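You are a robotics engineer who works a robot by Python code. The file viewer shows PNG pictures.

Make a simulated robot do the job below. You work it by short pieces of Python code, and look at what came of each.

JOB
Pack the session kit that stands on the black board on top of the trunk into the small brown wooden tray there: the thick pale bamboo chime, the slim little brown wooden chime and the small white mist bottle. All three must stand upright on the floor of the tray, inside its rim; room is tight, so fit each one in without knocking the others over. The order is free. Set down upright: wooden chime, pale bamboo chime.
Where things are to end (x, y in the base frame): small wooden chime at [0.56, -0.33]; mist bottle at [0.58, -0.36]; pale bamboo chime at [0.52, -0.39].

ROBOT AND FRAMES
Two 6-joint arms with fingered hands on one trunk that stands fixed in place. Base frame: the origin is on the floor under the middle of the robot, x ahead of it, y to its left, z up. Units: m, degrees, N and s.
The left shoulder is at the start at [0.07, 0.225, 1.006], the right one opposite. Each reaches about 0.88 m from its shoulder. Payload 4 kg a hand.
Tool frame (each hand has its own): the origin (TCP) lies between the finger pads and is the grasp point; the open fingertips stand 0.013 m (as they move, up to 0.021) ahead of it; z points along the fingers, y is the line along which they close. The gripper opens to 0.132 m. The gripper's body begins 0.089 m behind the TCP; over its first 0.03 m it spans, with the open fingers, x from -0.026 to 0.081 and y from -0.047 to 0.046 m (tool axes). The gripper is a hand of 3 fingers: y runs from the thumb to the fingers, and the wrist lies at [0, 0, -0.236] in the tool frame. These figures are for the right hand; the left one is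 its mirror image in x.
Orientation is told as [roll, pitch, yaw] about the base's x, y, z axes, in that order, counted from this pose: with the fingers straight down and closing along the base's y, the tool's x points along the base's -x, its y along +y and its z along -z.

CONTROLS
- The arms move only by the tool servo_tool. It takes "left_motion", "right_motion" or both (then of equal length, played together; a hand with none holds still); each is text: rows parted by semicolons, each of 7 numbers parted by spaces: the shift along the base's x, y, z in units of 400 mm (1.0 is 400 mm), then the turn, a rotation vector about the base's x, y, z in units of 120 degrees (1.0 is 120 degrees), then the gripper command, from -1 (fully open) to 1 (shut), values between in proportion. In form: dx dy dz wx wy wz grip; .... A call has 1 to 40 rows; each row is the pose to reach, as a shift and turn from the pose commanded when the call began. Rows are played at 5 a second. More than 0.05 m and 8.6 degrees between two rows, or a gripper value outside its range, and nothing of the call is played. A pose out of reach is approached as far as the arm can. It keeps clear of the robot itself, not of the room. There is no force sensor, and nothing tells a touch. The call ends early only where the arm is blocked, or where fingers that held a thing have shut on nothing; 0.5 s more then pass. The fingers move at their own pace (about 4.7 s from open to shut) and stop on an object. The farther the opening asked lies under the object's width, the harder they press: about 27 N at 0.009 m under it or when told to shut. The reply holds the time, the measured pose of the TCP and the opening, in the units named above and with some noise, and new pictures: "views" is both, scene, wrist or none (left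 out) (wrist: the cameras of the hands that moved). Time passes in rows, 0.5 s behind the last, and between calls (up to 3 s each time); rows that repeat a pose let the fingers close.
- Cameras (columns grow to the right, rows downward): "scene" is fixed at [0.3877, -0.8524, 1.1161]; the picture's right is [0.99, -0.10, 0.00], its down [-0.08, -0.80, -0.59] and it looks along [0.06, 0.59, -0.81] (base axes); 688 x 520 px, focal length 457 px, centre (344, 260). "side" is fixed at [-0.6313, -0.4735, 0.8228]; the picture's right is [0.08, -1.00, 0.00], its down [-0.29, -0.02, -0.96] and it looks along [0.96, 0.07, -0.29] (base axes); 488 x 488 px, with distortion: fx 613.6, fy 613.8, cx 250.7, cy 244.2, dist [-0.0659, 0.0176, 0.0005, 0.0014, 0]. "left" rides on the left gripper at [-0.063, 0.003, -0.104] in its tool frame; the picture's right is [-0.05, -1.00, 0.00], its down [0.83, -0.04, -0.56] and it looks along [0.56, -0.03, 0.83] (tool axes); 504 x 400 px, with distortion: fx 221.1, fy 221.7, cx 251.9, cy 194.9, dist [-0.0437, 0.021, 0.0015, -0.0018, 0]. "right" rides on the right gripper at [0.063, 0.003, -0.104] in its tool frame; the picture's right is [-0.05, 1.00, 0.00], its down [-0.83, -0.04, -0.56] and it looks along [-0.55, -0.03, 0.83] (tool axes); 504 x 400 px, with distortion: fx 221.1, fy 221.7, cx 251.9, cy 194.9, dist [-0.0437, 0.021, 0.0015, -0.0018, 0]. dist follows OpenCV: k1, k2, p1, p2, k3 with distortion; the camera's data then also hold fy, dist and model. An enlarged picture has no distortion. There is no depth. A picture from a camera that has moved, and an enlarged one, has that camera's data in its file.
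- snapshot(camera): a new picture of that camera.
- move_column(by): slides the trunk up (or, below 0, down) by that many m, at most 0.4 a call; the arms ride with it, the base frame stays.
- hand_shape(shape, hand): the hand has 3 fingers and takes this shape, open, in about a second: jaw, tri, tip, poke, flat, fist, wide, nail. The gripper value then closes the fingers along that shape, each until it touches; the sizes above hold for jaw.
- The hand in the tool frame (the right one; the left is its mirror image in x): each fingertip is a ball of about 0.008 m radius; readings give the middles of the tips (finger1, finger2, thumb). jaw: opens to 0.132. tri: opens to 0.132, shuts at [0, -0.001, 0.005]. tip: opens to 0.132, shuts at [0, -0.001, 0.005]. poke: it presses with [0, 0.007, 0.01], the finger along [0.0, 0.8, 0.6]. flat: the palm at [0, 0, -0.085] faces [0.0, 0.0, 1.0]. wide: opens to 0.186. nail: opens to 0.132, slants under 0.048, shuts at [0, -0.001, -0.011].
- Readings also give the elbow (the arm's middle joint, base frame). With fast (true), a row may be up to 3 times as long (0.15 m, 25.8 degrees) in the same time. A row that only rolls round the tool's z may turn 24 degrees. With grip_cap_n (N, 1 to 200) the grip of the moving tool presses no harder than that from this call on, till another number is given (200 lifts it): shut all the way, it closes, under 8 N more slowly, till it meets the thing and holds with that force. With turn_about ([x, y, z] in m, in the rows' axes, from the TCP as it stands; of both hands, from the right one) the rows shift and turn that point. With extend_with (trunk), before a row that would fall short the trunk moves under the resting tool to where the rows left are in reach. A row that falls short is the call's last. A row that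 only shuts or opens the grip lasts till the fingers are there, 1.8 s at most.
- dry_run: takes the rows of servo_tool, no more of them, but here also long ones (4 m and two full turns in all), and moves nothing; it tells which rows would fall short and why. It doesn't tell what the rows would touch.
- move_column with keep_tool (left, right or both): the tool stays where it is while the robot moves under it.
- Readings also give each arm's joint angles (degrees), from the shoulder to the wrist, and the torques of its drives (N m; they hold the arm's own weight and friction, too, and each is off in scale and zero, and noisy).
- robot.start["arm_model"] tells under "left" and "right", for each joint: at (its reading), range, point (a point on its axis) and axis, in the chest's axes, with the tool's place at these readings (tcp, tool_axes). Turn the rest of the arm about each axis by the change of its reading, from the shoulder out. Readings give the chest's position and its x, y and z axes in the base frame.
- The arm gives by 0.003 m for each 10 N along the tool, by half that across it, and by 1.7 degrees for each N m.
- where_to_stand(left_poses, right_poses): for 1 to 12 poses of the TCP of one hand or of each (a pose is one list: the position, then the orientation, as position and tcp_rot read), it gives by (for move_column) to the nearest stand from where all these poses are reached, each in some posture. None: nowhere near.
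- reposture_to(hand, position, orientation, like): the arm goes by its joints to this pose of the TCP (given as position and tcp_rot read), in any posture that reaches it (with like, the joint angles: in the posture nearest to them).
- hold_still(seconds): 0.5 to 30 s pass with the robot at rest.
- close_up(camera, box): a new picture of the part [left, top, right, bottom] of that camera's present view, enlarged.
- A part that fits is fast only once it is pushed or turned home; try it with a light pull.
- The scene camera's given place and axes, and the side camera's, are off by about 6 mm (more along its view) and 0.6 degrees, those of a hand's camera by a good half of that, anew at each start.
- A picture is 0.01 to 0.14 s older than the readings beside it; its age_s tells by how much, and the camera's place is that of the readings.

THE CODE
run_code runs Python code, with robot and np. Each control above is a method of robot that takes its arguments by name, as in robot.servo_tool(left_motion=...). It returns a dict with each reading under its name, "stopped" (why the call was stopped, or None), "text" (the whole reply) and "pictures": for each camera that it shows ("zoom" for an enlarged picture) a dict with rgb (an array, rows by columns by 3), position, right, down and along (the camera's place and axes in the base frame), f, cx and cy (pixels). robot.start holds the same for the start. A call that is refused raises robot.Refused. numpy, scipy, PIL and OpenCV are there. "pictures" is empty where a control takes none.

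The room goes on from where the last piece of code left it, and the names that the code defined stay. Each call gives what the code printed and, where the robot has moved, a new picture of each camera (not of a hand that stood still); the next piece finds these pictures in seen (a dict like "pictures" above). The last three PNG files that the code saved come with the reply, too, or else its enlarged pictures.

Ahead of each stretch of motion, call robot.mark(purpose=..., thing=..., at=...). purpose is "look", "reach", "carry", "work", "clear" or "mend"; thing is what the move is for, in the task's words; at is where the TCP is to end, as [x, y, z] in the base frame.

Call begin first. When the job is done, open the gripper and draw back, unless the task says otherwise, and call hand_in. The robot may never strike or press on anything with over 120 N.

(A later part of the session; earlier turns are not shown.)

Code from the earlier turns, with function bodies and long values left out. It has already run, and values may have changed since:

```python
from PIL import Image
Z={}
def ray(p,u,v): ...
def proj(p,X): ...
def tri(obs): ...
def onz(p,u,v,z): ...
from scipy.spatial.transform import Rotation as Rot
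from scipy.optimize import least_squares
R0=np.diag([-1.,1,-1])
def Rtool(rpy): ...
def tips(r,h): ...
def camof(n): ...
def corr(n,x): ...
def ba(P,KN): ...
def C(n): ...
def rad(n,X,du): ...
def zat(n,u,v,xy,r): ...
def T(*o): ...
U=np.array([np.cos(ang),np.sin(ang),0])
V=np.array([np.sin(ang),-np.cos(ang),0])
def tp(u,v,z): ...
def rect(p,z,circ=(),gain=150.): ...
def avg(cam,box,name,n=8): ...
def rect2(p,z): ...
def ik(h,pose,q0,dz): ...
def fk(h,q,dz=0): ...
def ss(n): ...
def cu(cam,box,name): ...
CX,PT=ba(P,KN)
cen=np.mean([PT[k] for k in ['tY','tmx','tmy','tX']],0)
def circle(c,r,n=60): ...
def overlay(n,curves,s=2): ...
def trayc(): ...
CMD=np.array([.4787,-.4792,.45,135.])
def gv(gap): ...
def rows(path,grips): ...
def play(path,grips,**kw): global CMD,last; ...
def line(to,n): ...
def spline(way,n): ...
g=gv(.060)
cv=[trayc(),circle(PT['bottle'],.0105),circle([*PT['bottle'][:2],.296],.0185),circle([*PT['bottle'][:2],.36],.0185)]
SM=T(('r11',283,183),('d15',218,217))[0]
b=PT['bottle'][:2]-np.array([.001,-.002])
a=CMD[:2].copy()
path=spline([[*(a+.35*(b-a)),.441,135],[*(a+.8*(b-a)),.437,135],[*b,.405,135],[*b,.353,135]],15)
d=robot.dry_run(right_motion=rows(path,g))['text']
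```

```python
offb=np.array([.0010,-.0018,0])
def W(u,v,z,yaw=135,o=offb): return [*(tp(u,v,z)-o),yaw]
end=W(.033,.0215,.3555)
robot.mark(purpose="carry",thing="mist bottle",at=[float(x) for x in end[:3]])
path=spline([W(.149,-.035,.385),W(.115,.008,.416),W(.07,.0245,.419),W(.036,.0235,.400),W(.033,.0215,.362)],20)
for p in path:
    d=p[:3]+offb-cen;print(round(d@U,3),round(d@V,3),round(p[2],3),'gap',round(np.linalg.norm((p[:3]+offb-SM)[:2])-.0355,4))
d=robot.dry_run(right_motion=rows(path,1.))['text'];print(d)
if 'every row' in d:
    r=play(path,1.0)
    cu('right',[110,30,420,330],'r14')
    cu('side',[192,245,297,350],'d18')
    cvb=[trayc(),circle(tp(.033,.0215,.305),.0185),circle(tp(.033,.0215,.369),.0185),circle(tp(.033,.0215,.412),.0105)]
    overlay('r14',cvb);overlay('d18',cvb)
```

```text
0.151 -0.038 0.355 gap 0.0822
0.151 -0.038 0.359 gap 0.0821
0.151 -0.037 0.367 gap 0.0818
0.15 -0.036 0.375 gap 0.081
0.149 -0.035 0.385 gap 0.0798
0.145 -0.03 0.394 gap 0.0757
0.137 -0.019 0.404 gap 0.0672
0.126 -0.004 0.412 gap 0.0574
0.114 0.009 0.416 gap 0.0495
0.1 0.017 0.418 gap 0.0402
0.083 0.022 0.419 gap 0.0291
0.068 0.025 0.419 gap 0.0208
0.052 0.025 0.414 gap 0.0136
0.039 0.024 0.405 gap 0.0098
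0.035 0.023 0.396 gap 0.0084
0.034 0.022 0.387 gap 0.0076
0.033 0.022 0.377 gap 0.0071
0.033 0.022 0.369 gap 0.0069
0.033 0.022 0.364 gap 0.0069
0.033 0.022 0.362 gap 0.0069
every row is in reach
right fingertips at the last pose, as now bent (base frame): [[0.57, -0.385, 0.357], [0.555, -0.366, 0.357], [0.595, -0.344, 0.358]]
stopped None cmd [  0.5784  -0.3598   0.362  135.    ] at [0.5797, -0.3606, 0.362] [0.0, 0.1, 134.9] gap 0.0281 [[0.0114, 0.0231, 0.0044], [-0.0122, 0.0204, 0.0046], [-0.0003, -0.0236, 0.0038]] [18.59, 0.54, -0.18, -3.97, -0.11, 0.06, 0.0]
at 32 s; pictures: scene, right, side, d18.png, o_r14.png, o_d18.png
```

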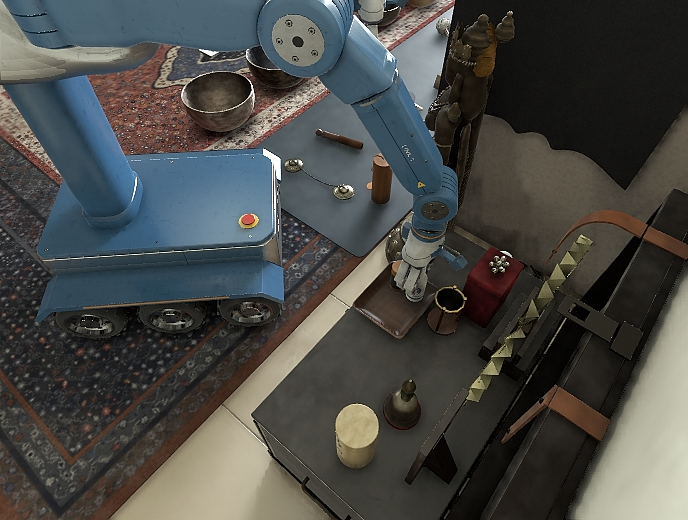

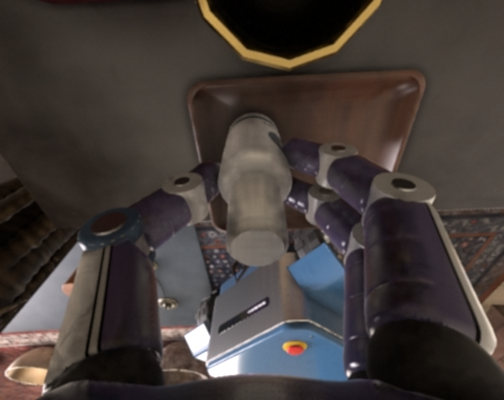

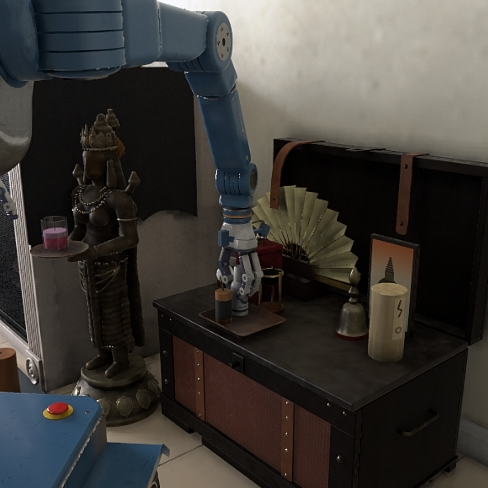

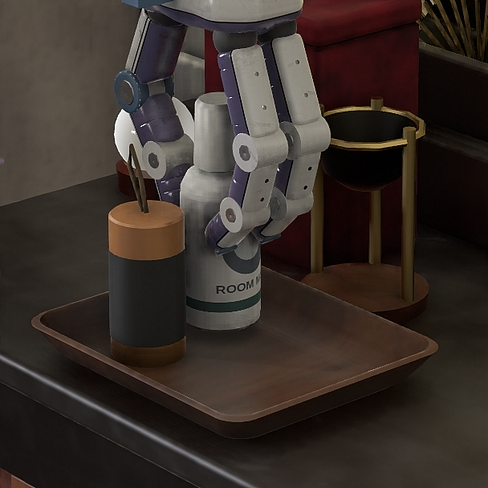

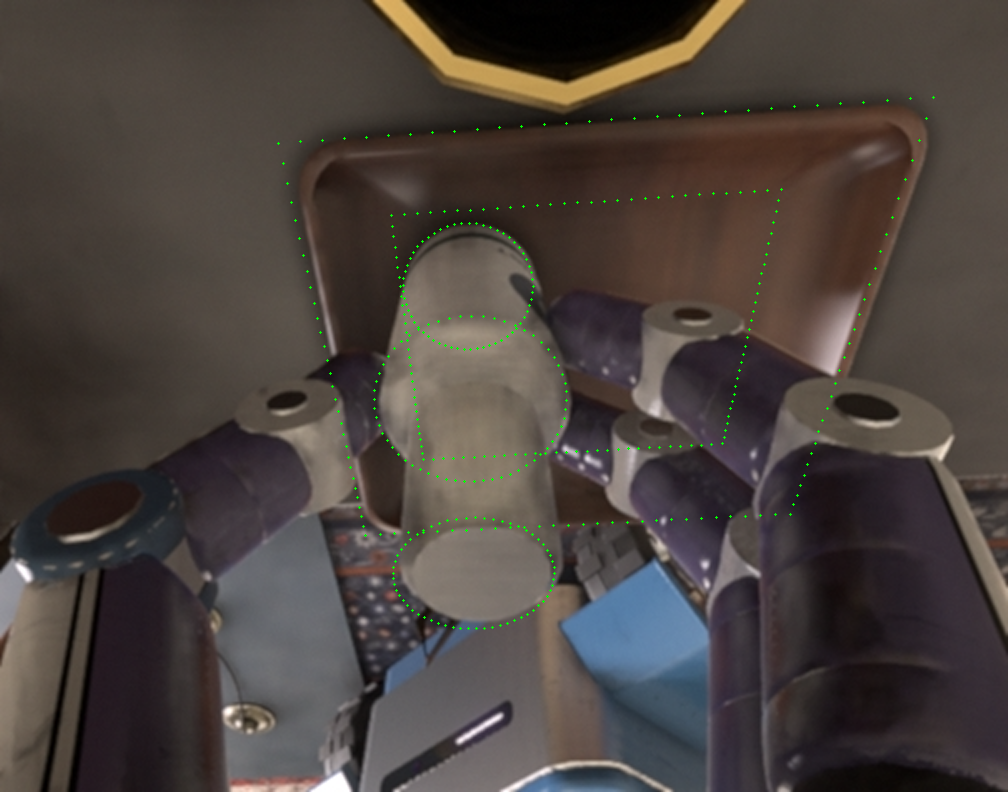

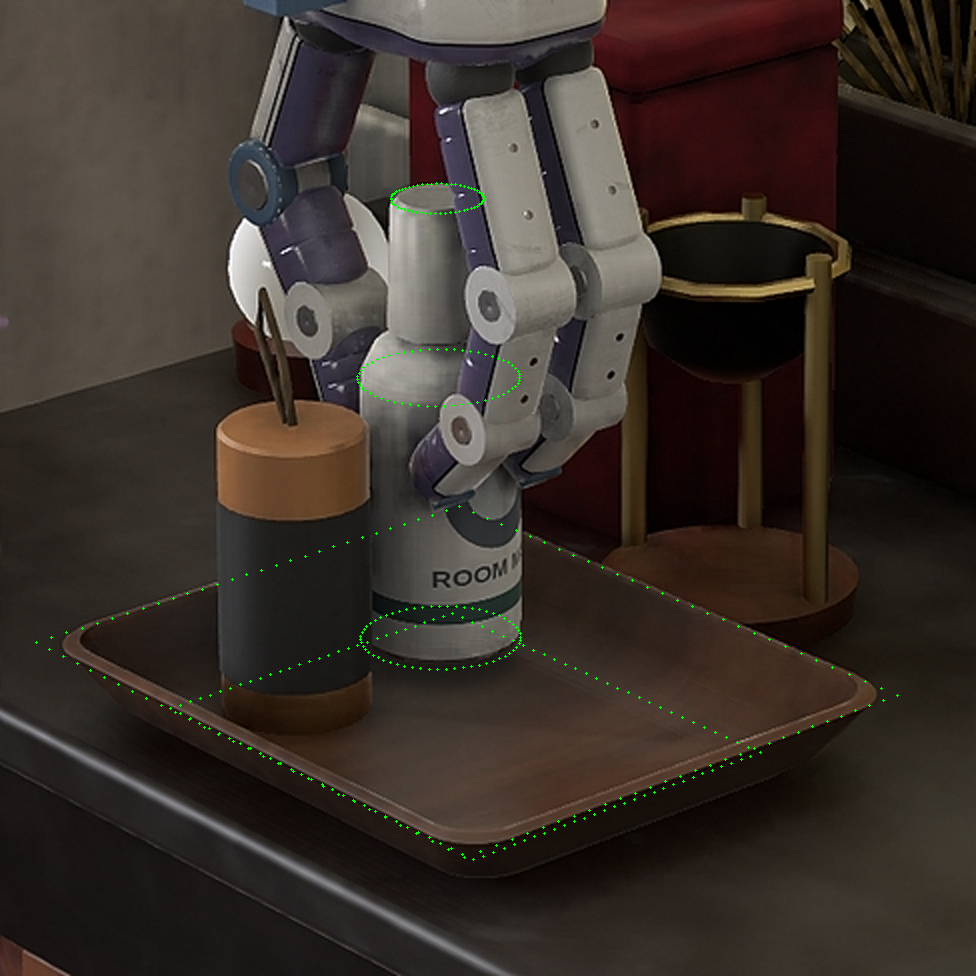

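```python
dz=Z['r14']['position'][2]-Z['r13']['position'][2];print(dz)
xy=CMD[:2]-.001*V[:2]-.0003*U[:2]
r=play(line([*xy,CMD[2]-dz+.002,135],4),1.0)
cu('right',[110,30,420,330],'r15');print(Z['r15']['position'][2]-Z['r13']['position'][2])
avg('side',[207,272,267,332],'d19',4)
Image.fromarray(np.clip(Z['d19']['rgb']*2.,0,255).astype(np.uint8)).resize((976,976),Image.BICUBIC).save('d19.png')
```

```text
0.009899999999999964
stopped None cmd [  0.5775  -0.3593   0.3541 135.    ] at [0.5789, -0.3589, 0.3561] [0.0, 0.2, 134.9] gap 0.0281 [[0.0114, 0.0231, 0.0044], [-0.0122, 0.0204, 0.0046], [-0.0003, -0.0236, 0.0038]] [15.56, -0.22, -0.17, -3.25, 0.0, 0.04, -0.05]
0.0044999999999999485
d19 0.6022274
at 33 s; pictures: scene, right, side, r15.png, d19.png
```

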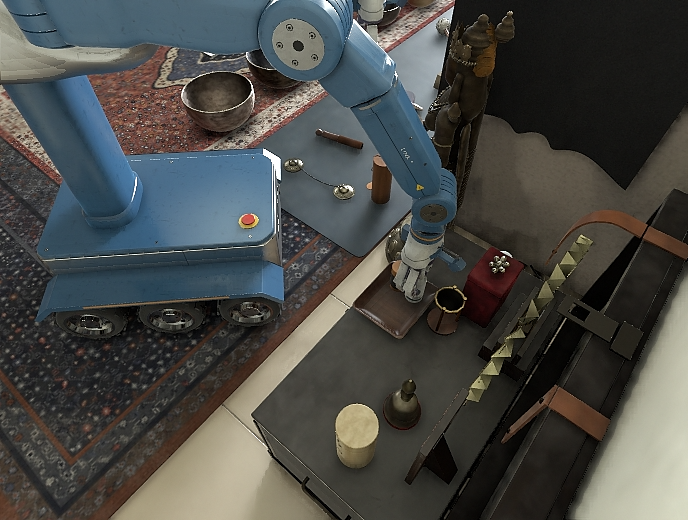

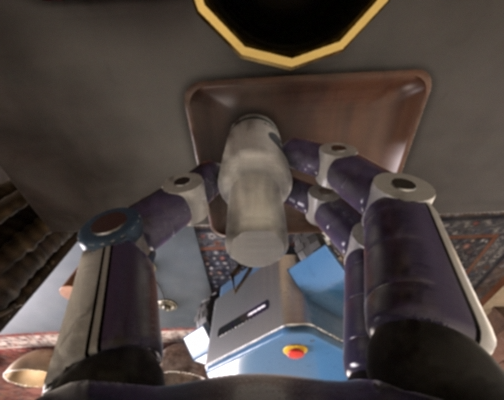

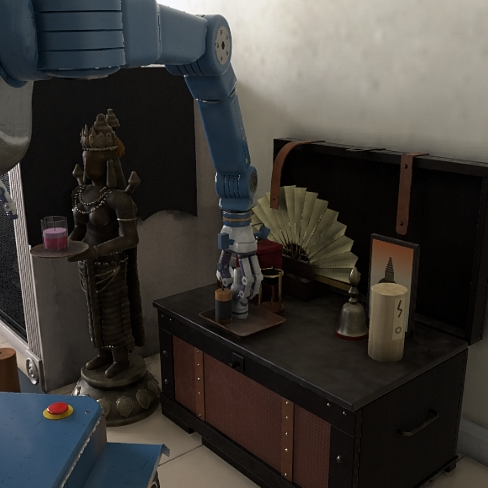

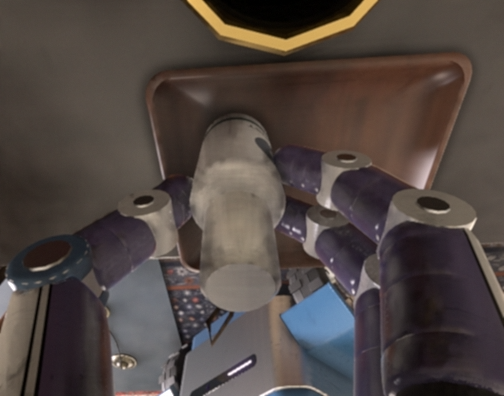

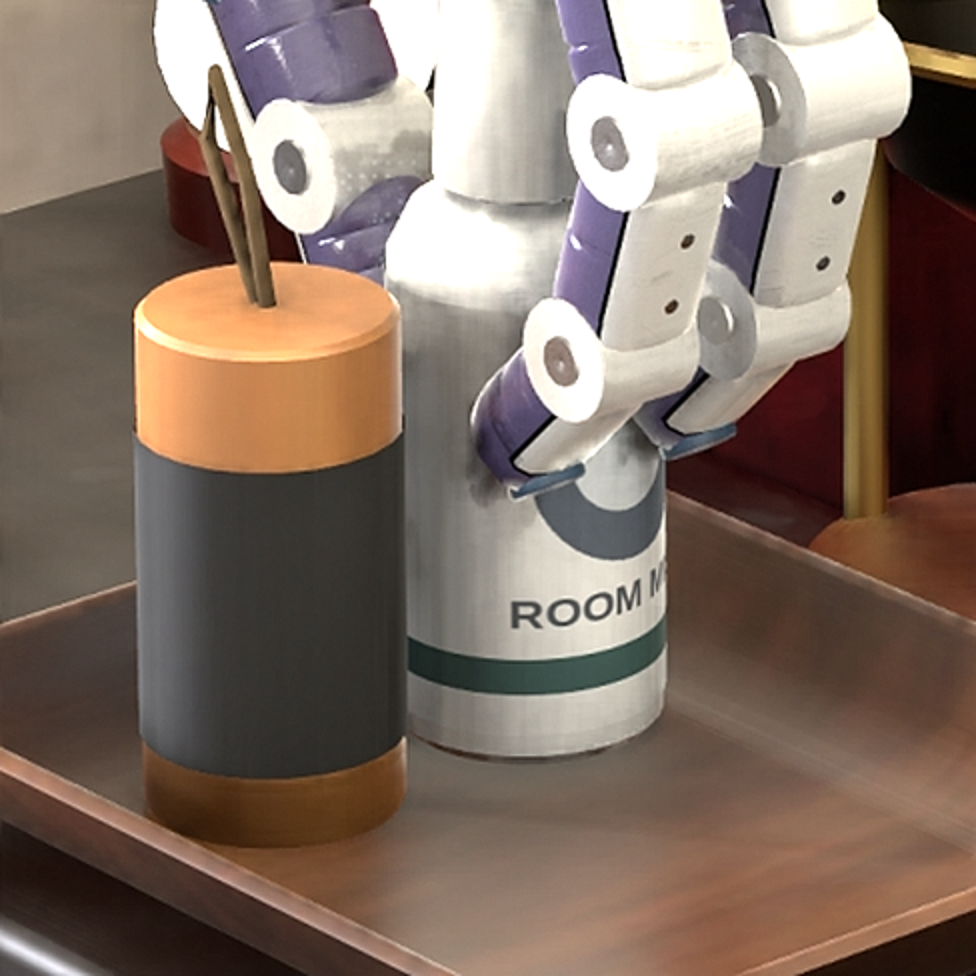

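```python
robot.mark(purpose="clear",thing="mist bottle",at=[float(CMD[0]),float(CMD[1]),.44])
r=play([CMD.copy()]+line([CMD[0]+.001,CMD[1]-.0005,.44,135],7),gv(.058))
cu('right',[130,30,400,230],'r16')
cu('side',[192,245,297,350],'d20')
```

```text
stopped None cmd [  0.5785  -0.3598   0.44   135.    ] at [0.5793, -0.3594, 0.4397] [0.0, 0.2, 134.9] gap 0.0583 [[0.0118, 0.0372, 0.0048], [-0.0117, 0.0376, 0.0049], [-0.0005, -0.0371, 0.0045]] [16.73, -0.49, -0.21, -4.39, 0.02, -0.09, -0.06]
at 36 s; pictures: scene, right, side, r16.png, d20.png
```

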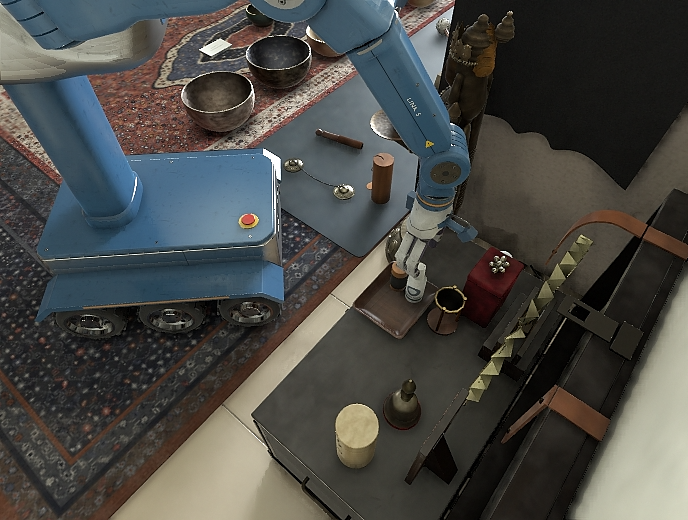

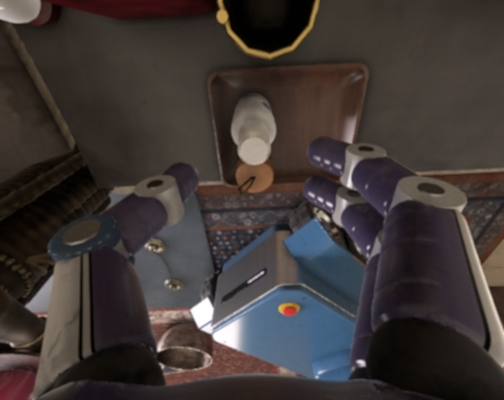

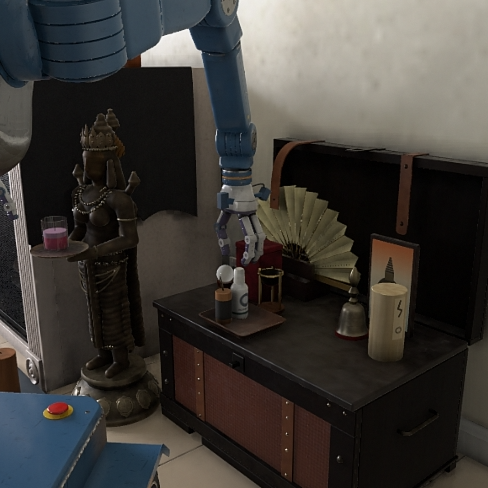

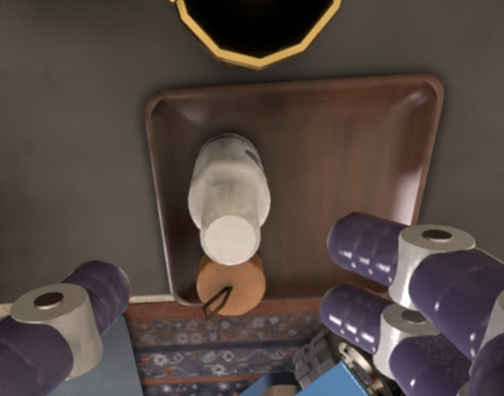

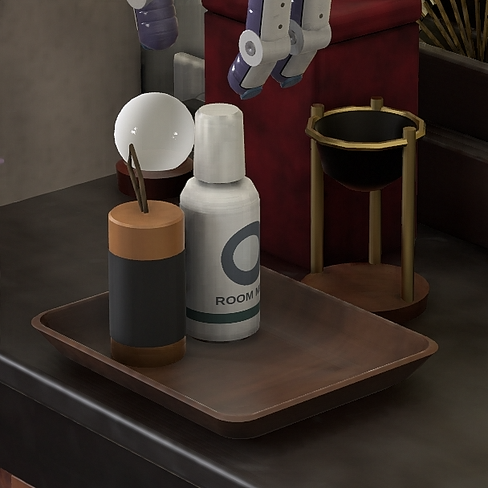

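```python
BT=T(('r16',230,240),('d20',218,109))[0];print(BT,(BT-cen)@U,(BT-cen)@V)
bb=PT['bamboo'][:2]-.001*V[:2]
b=bb-.0018*np.array([.978,.208])
robot.mark(purpose="reach",thing="pale bamboo chime",at=[float(b[0]),float(b[1]),.403])
path=spline([[.525,-.425,.474,153],[.455,-.545,.482,176],[b[0]+.003,b[1]+.012,.462,190],[*b,.435,192],[*b,.403,192]],23)
grips=[gv(min(.092,.058+.0035*(i+1))) for i in range(len(path))]
print(np.abs(np.diff(np.array([CMD]+path),axis=0)).max(0))
d=robot.dry_run(right_motion=rows(path,grips))['text'];print(d)
if 'every row' in d:
    r=play(path,grips)
    cu('right',[100,50,420,310],'r17')
    cu('side',[325,230,465,370],'d21')
    cvc=[circle([*bb,.4272],.032),circle([*bb,.296],.032)]
    overlay('r17',cvc)
```

```text
[ 0.5788 -0.3616  0.4075] 0.0325322262496988 0.02107791281927567
[0.01513016 0.02804471 0.01452505 4.7231281 ]
every row is in reach
right fingertips at the last pose, as now bent (base frame): [[0.442, -0.684, 0.398], [0.419, -0.689, 0.398], [0.415, -0.613, 0.399]]
stopped None cmd [  0.4226  -0.6506   0.403  192.    ] at [0.4265, -0.6439, 0.4299] [-5.9, 1.1, -168.1] gap 0.095 [[0.0119, 0.054, 0.005], [-0.0111, 0.0528, 0.0052], [-0.0001, -0.069, 0.0001]] [-7.09, 1.93, -0.19, 5.55, -2.02, 2.77, -0.33]
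at 42 s; pictures: scene, right, side, r17.png, d21.png, o_r17.png
```

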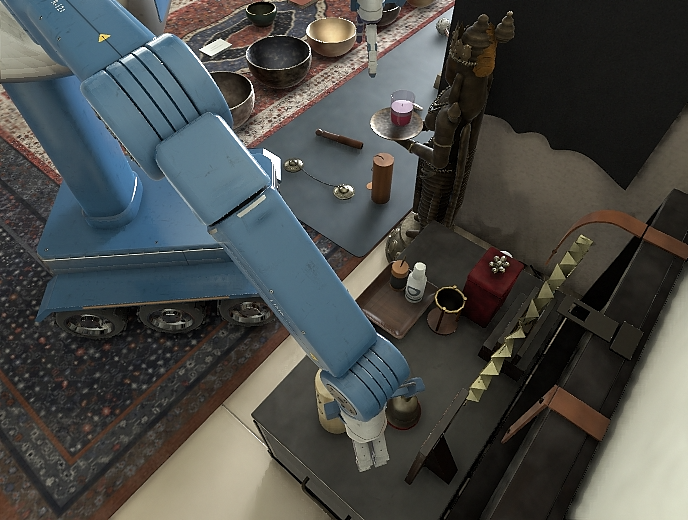

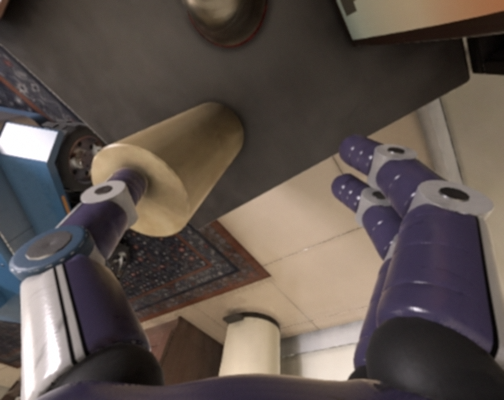

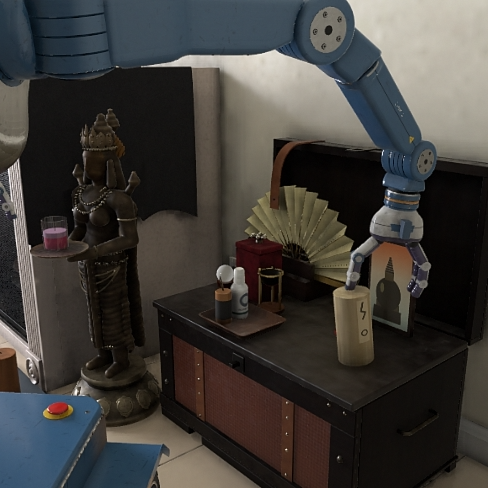

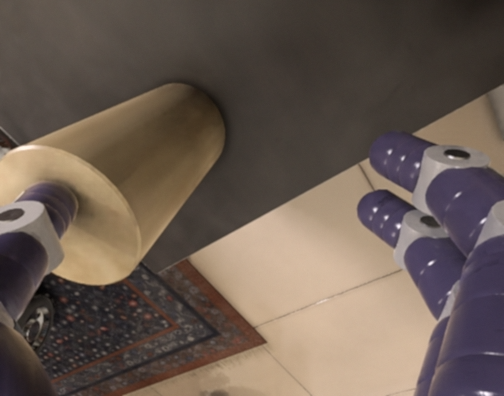

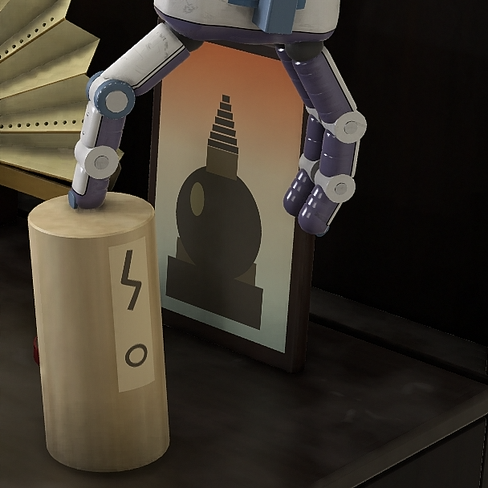

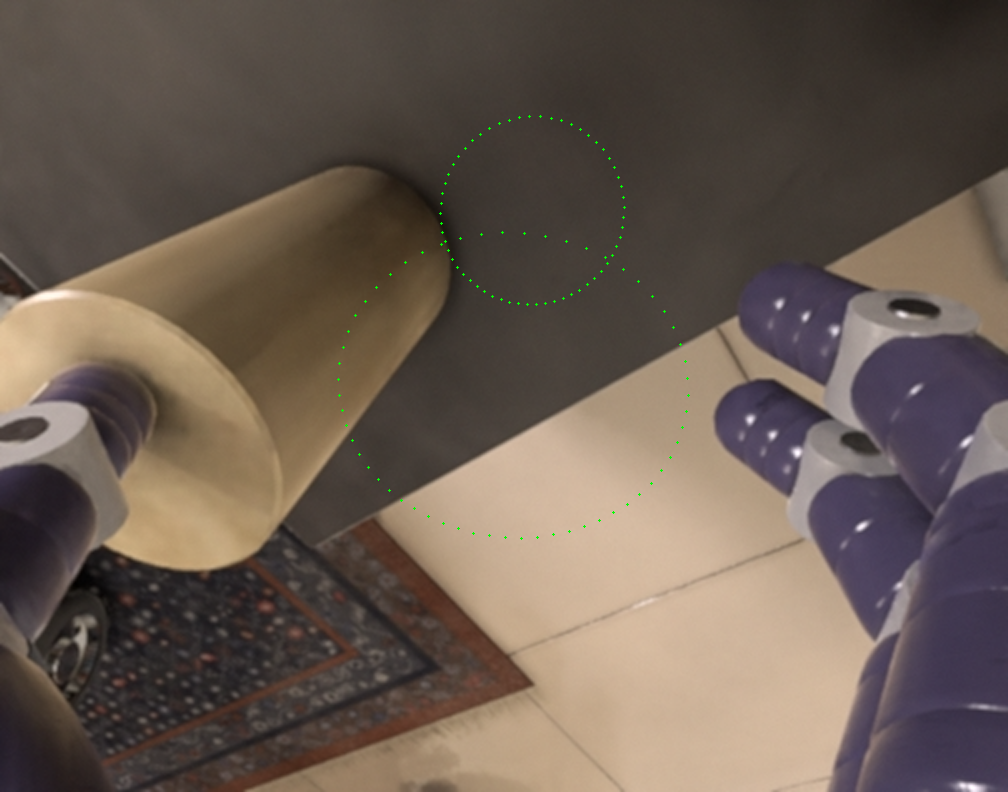

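```python
print(T(('r17',62,208),('d21',91,214)))
robot.mark(purpose="mend",thing="pale bamboo chime",at=[float(CMD[0]),float(CMD[1]),.458])
r=play(line([CMD[0],CMD[1],.458,192],7),gv(.092))
cu('right',[60,40,340,270],'r18')
cu('side',[305,255,425,375],'d22')
cu('scene',[280,330,460,500],'s22')
```

```text
(array([ 0.4068, -0.5781,  0.4281]), [0.002, 0.002])
stopped stopped in row 2 (right hand): the arm was blocked; the commanded pose is now the measured one cmd [  0.4226  -0.6506   0.458  192.    ] at [0.4235, -0.6451, 0.4357] [-8.8, 0.7, -167.2] gap 0.0878 [[0.0119, 0.054, 0.005], [-0.0116, 0.0541, 0.0064], [0.0004, -0.039, 0.0063]] [7.2, -1.65, -0.24, -3.66, -0.08, 0.91, -0.06]
clock: 42.3
left_position: [0.5455, 0.1824, 0.5287]
left_tcp_rot: [0.3, -0.4, 0.5]
left_finger_gap: 0.1321
left_shape: jaw
left_fingertips: [[-0.0119, 0.0738, 0.0058], [0.012, 0.0739, 0.0056], [-0.0008, -0.0755, 0.0032]]
left_joint angles: [127.3, -8.5, 0.0, 96.3, 9.2, -29.8, 89.4]
left_joint torques: [17.06, 1.75, 0.11, -1.98, 0.13, 0.12, 0.14]
left_elbow: [0.3428, 0.1776, 1.0263]
right_position: [0.4235, -0.6451, 0.4357]
right_tcp_rot: [-8.8, 0.7, -167.2]
right_finger_gap: 0.0878
right_shape: jaw
right_fingertips: [[0.0119, 0.054, 0.005], [-0.0116, 0.0541, 0.0064], [0.0004, -0.039, 0.0063]]
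right_joint angles: [102.9, 57.0, 0.0, 51.0, -7.4, -53.9, 26.3]
right_joint torques: [7.2, -1.65, -0.24, -3.66, -0.08, 0.91, -0.06]
right_elbow: [0.2477, -0.4949, 0.8644]
right joints allow a turn about the tool's z of: [140.0, -200.0]
trunk travel left (down, up): [-0.39, 0.45]
chest position: [0.0152, 0.001, 0.8601]
chest axes: [[0.9999, 0.0, -0.017], [-0.0001, 1.0, -0.003], [0.017, 0.003, 0.9999]]
stopped in row 2 (right hand): the arm was blocked; the commanded pose is now the measured one
at 43 s; pictures: scene, right, side, r18.png, d22.png, s22.png
```

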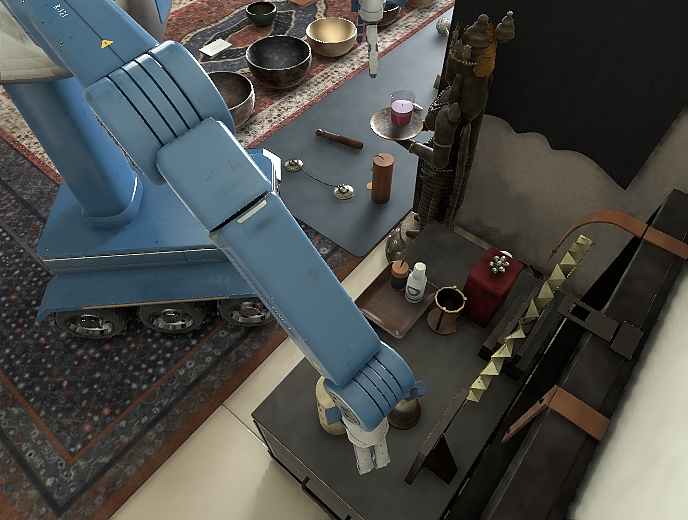

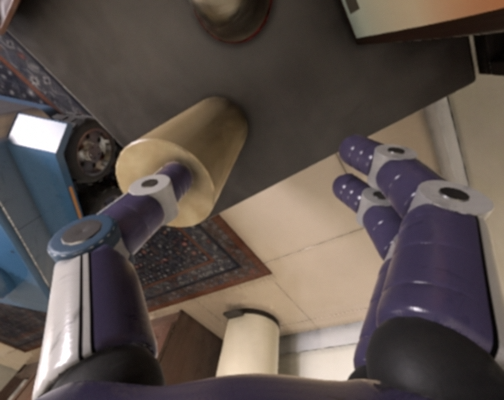

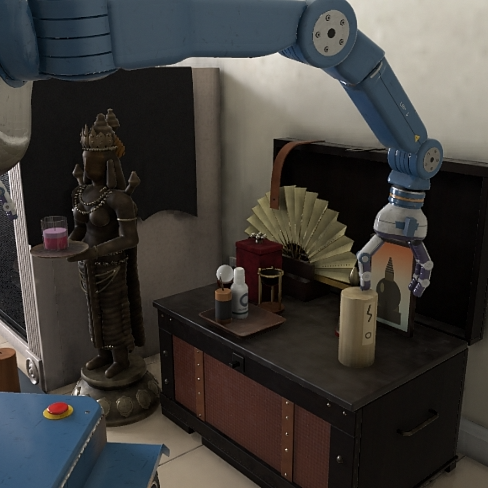

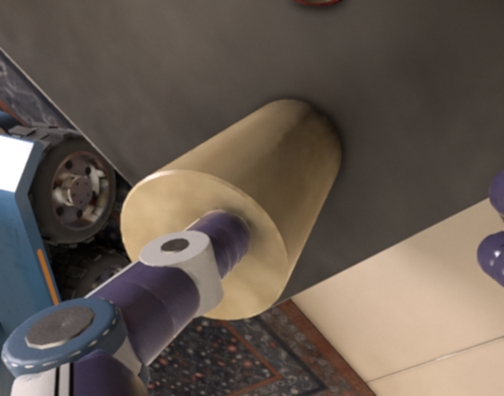

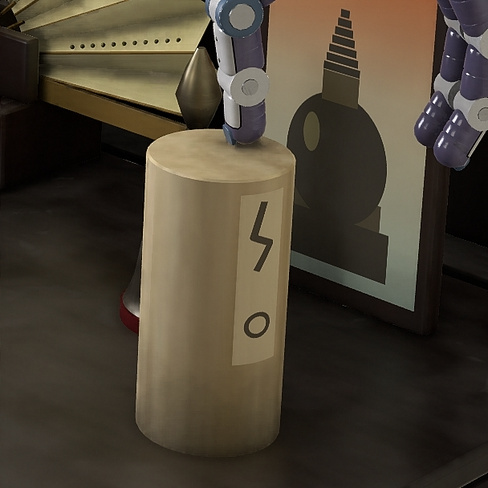

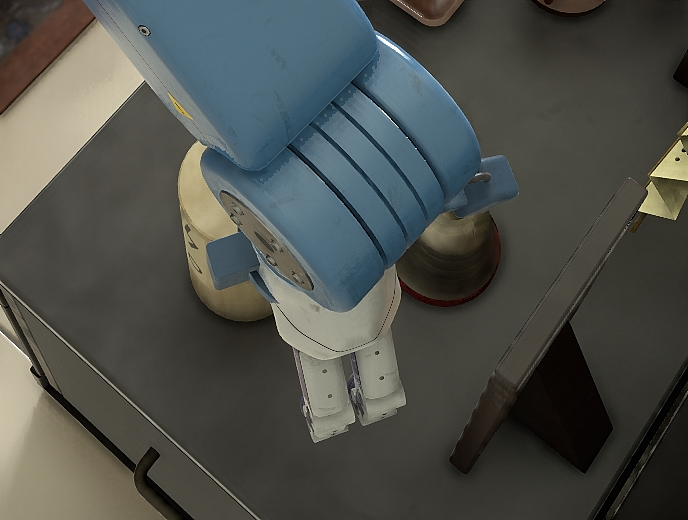

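```python
B2=T(('r18',201,238),('d22',221,154));print(B2)
p_now=np.array(last['right_position']);R_now=Rtool(last['right_tcp_rot'])
rv=Rot.from_matrix(Rtool([0,0,192])@R_now.T).as_rotvec(degrees=True);print(rv)
goal=np.array([B2[0][0]-.002,B2[0][1],.468])
robot.mark(purpose="mend",thing="pale bamboo chime",at=[float(x) for x in goal])
zs=[.2,.5,.78,.94,1,1,1,1,1,1];hs=[0,0,.02,.1,.25,.45,.66,.84,.96,1]
m=";".join(" ".join(f"{x:.5f}" for x in [*((goal-p_now)[:2]*h/.4),(goal-p_now)[2]*z/.4,*(rv*h/120),gv(.092)]) for z,h in zip(zs,hs))
d=robot.dry_run(right_motion=m)['text'];print(d)
if 'every row' in d:
    last=robot.servo_tool(right_motion=m);print(last['text'])
    CMD=np.array([*goal,192.])
    cu('right',[130,50,380,250],'r19')
    cu('side',[300,235,430,375],'d23')
```

```text
(array([ 0.4057, -0.5934,  0.426 ]), [0.0015, 0.0015])
[-8.74470865 -1.20733236 -0.85217299]
every row is in reach
right fingertips at the last pose, as now bent (base frame): [[0.428, -0.647, 0.457], [0.404, -0.651, 0.456], [0.396, -0.554, 0.453]]
clock: 45.6
left_position: [0.5464, 0.1806, 0.5268]
left_tcp_rot: [0.5, -0.1, 0.4]
left_finger_gap: 0.1321
left_shape: jaw
left_fingertips: [[-0.0119, 0.0738, 0.0058], [0.012, 0.0739, 0.0056], [-0.0008, -0.0755, 0.0032]]
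left_joint angles: [127.3, -8.4, 0.0, 96.4, 9.1, -29.7, 89.4]
left_joint torques: [16.04, 1.55, -0.65, -2.19, 0.03, 0.05, 0.18]
left_elbow: [0.3418, 0.18, 1.0257]
right_position: [0.4043, -0.5968, 0.4595]
right_tcp_rot: [1.9, 0.0, -168.2]
right_finger_gap: 0.0928
right_shape: jaw
right_fingertips: [[0.0119, 0.054, 0.005], [-0.0118, 0.0539, 0.0053], [-0.0003, -0.056, 0.0043]]
right_joint angles: [138.7, 75.6, 0.0, 86.0, -74.7, -48.3, 74.8]
right_joint torques: [8.35, -10.5, -0.23, -2.03, -0.11, -0.07, -0.01]
right_elbow: [0.1469, -0.5357, 0.8959]
right joints allow a turn about the tool's z of: [100.0, -240.0]
trunk travel left (down, up): [-0.39, 0.45]
chest position: [0.0157, -0.0016, 0.8602]
chest axes: [[0.9998, 0.0, -0.0191], [0.0, 1.0, 0.0001], [0.0191, -0.0001, 0.9998]]
at 46 s; pictures: scene, right, side, r19.png, d23.png
```

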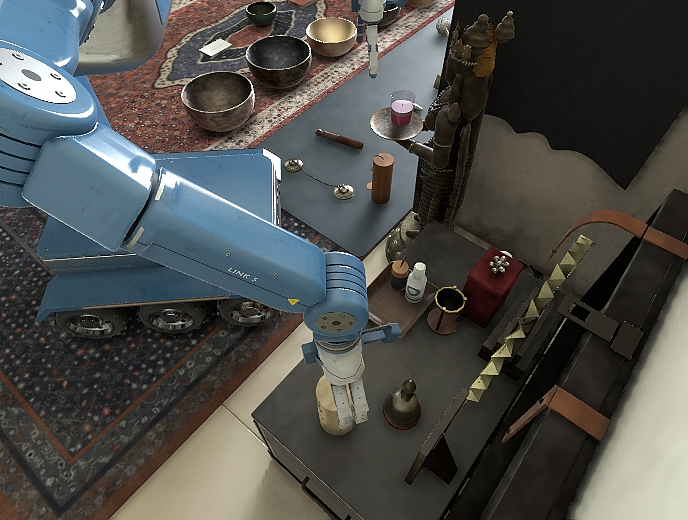

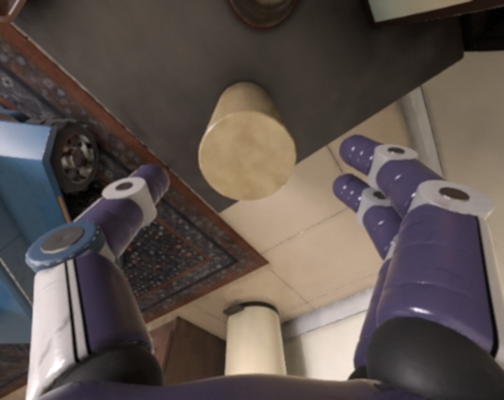

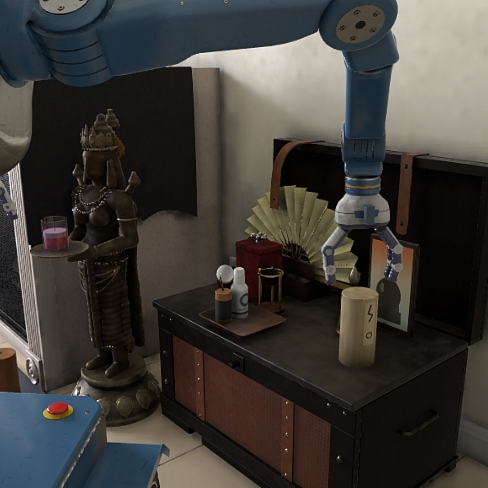

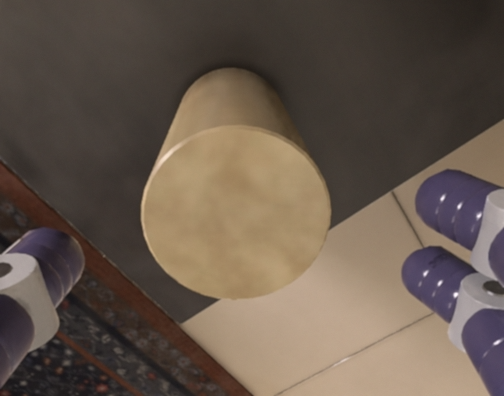

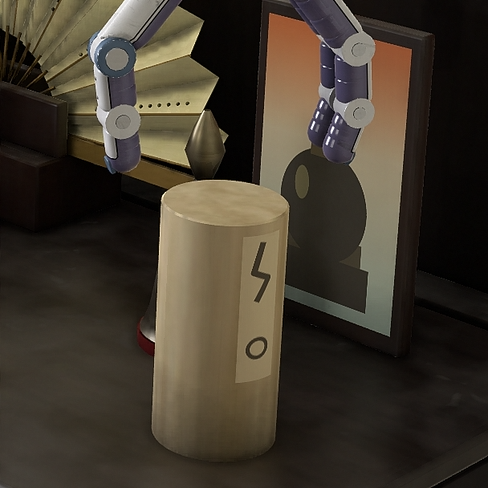

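```python
def fitc(n,pts,z):
    X=np.array([onz(C(n),u,v,z)[:2] for u,v in pts])
    o=least_squares(lambda c:np.linalg.norm(X-c[:2],axis=1)-c[2],[*X.mean(0),.03]);return o.x
c=fitc('r19',[(141,210),(331,212),(232,125),(238,299)],.4272);print(c)
u,v=proj(C('r19'),[c[0],c[1],.4272])[0];print(T(('r19',u,v),('d23',225,203)))
bb=c[:2].copy()
cvc=[circle([*bb,.4272],.032),circle([*bb,.296],.032)]
overlay('r19',cvc);overlay('d23',cvc)
now=robot.snapshot(camera='scene')['pictures']['scene']['rgb']
Image.fromarray(np.hstack([Z['S0']['rgb'][180:520,240:620],now[180:520,240:620]])).resize((1520,680),Image.BICUBIC).save('cmp.png')
M=np.stack([Z['r19'][k] for k in ('right','down','along')],1)
M0=np.stack([Z['r16'][k] for k in ('right','down','along')],1)
Rt=M@M0.T@Rtool([0,.2,134.9]);print(Rot.from_matrix(Rt@R0).as_euler('xyz',degrees=True),Z['r19']['position']-Rt@[.063,.003,-.104])
```

```text
[ 0.39953801 -0.59522222  0.03236979]
(array([ 0.3995, -0.5949,  0.427 ]), [0.0003, 0.0003])
[ 1.83627614e+00  5.07808638e-02 -1.68241890e+02] [ 0.40397863 -0.59614226  0.45939213]
at 47 s; pictures: o_r19.png, o_d23.png, cmp.png
```

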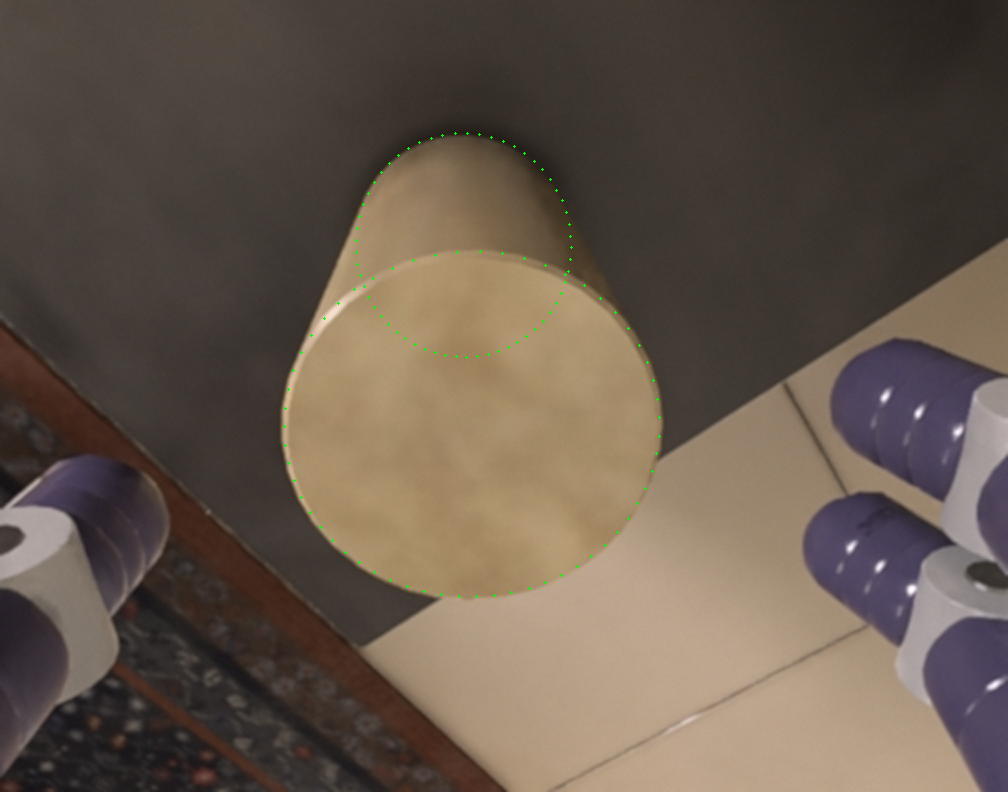

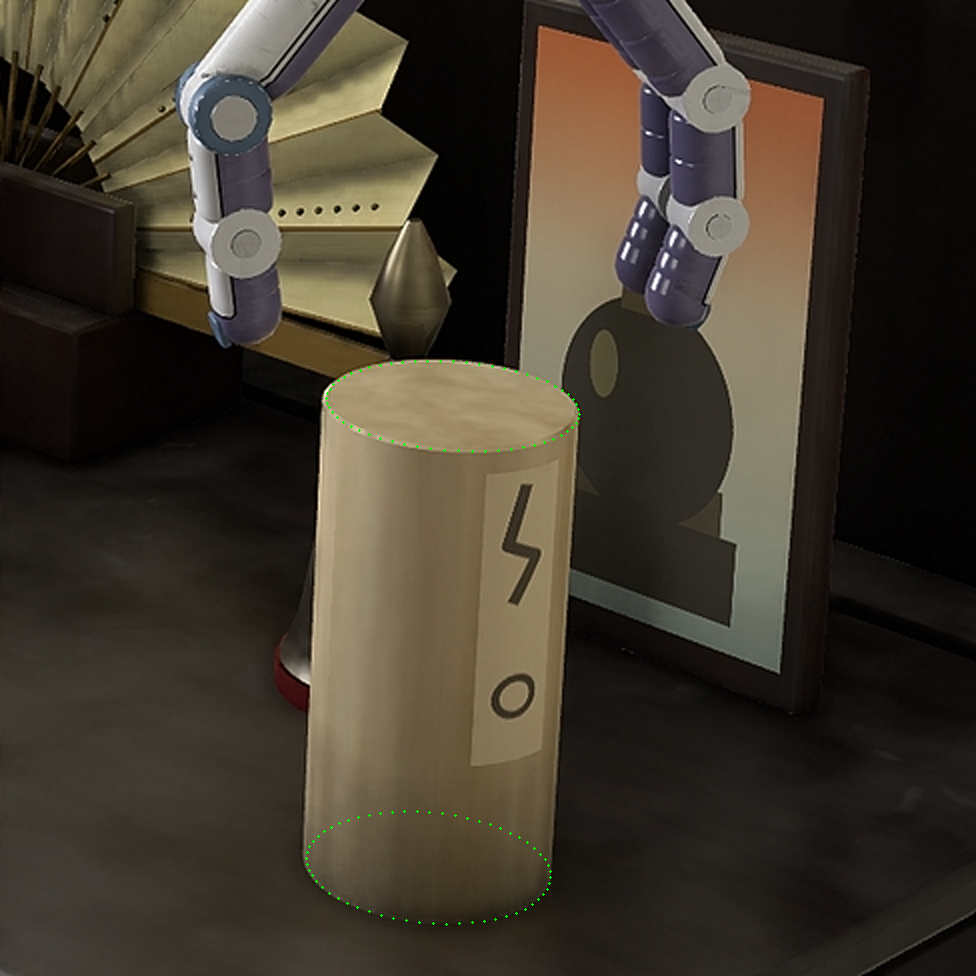

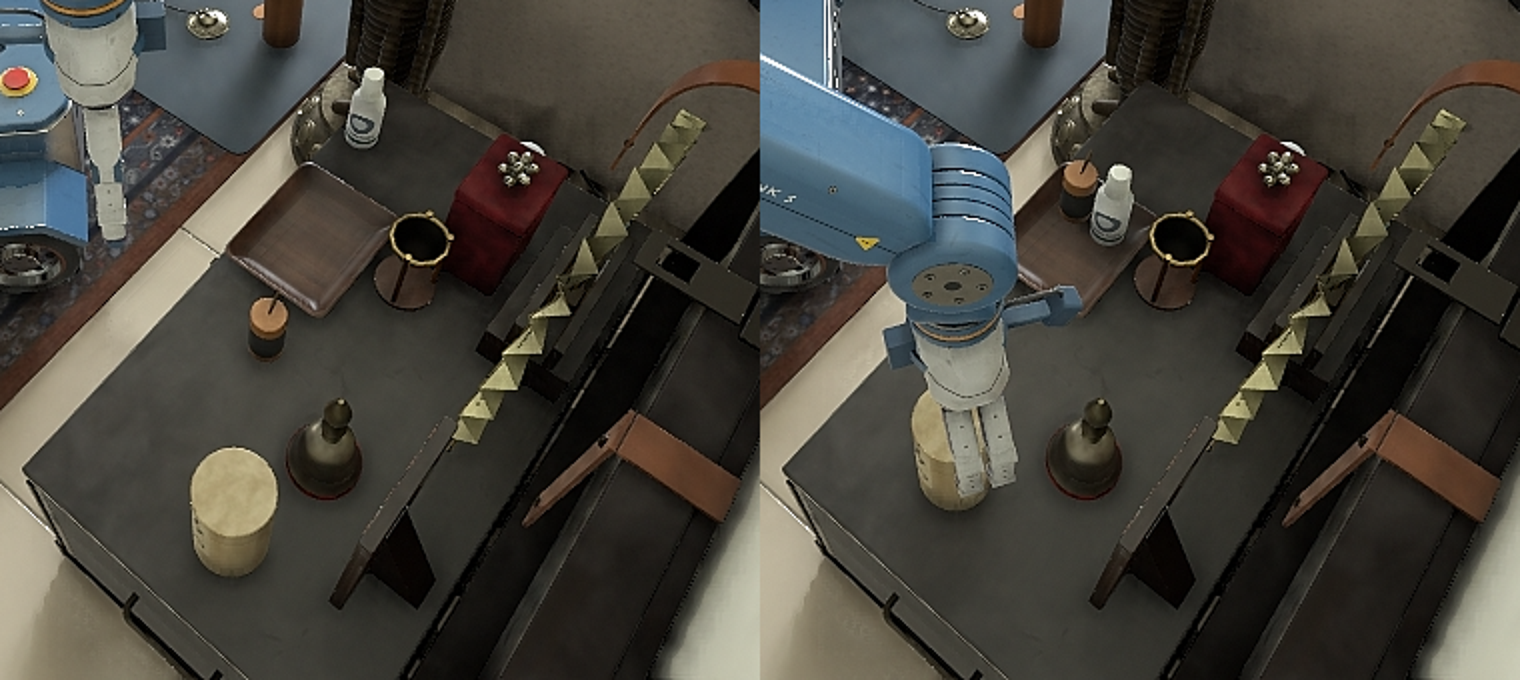

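```python
p_now=np.array([.4041,-.5964,.4595]);R_now=Rtool([1.85,0.03,-168.2])
rv=Rot.from_matrix(Rtool([0,0,192])@R_now.T).as_rotvec(degrees=True)
b=bb-.0018*np.array([.978,.208])
goal=np.array([*b,.403])
robot.mark(purpose="reach",thing="pale bamboo chime",at=[float(x) for x in goal])
zs=ss(8);hs=[.2,.55,.88,1,1,1,1,1]
m=";".join(" ".join(f"{x:.5f}" for x in [*((goal-p_now)[:2]*h/.4),(goal-p_now)[2]*z/.4,*(rv*h/120),gv(.088)]) for z,h in zip(zs,hs))
last=robot.servo_tool(right_motion=m)
print(last['stopped'],goal,last['right_position'],last['right_tcp_rot'],last['right_joint torques'])
CMD=np.array([*goal,192.])
cu('right',[100,50,420,310],'r20')
cu('side',[300,235,430,375],'d24')
overlay('r20',cvc);
```

```text
None [ 0.39777761 -0.59559662  0.403     ] [0.3983, -0.5962, 0.403] [0.4, -0.1, -168.2] [9.37, -6.78, -0.16, -2.89, 0.08, 0.09, -0.02]
at 49 s; pictures: scene, right, side, r20.png, d24.png, o_r20.png
```

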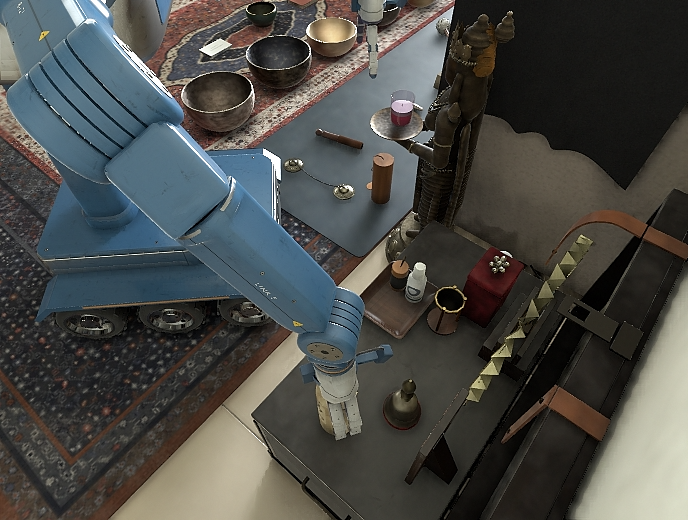

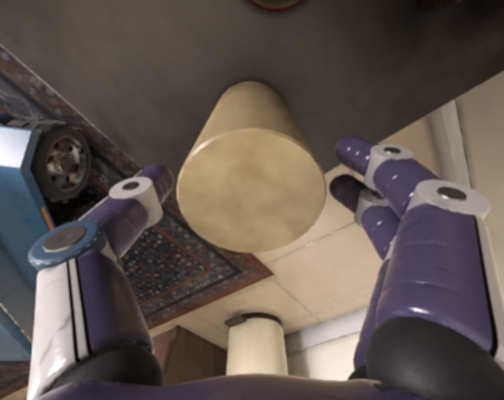

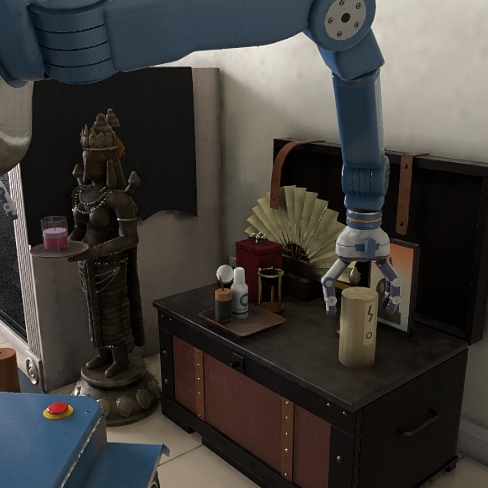

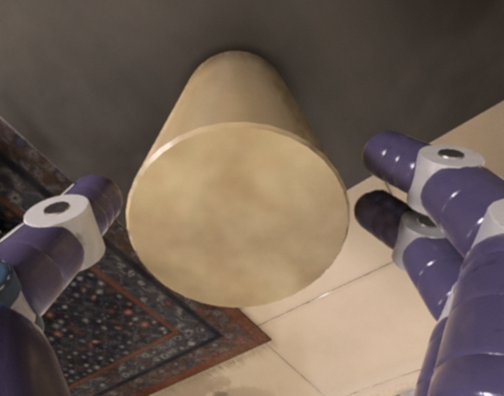

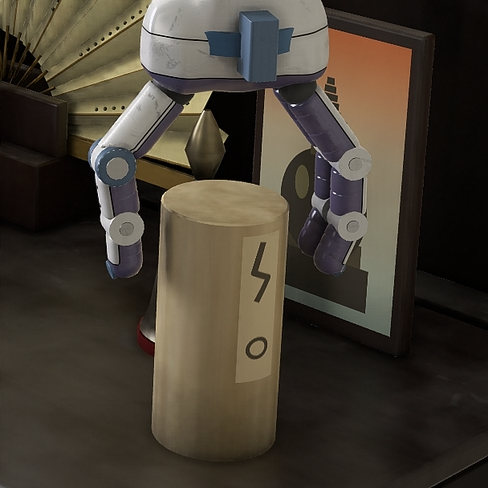

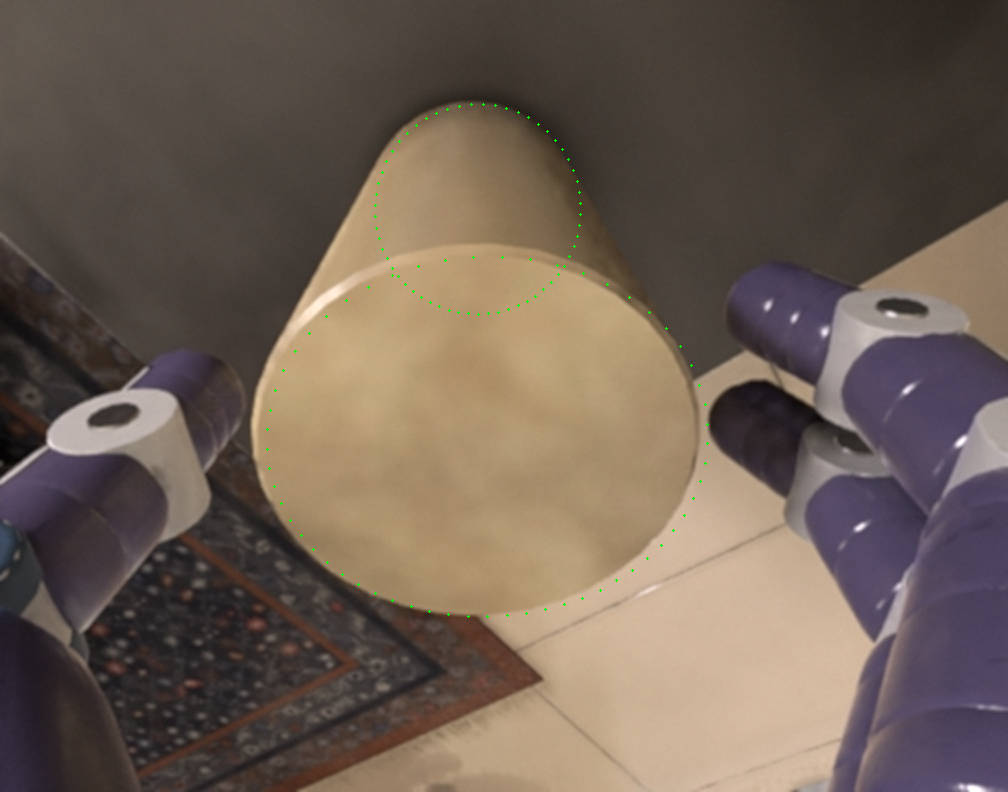

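```python
r=play([CMD+[0,.0018,0,0]],1.0,grip_cap_n=12)
cu('right',[100,50,420,310],'r21')
cu('side',[300,235,430,375],'d25')
cu('side',[192,245,297,350],'d26')
overlay('r21',cvc);overlay('d25',cvc);overlay('d26',[trayc(),circle(SM,.017),circle(BT,.0105)]);
```

```text
stopped None cmd [  0.3978  -0.5938   0.403  192.    ] at [0.3977, -0.5941, 0.4044] [0.4, -0.1, -168.2] gap 0.0751 [[0.0123, 0.0433, 0.0047], [-0.0123, 0.044, 0.0055], [-0.0005, -0.0468, 0.0036]] [9.16, -6.24, -0.22, -3.38, 0.02, 0.04, -0.06]
at 50 s; pictures: scene, right, side, o_r21.png, o_d25.png, o_d26.png
```

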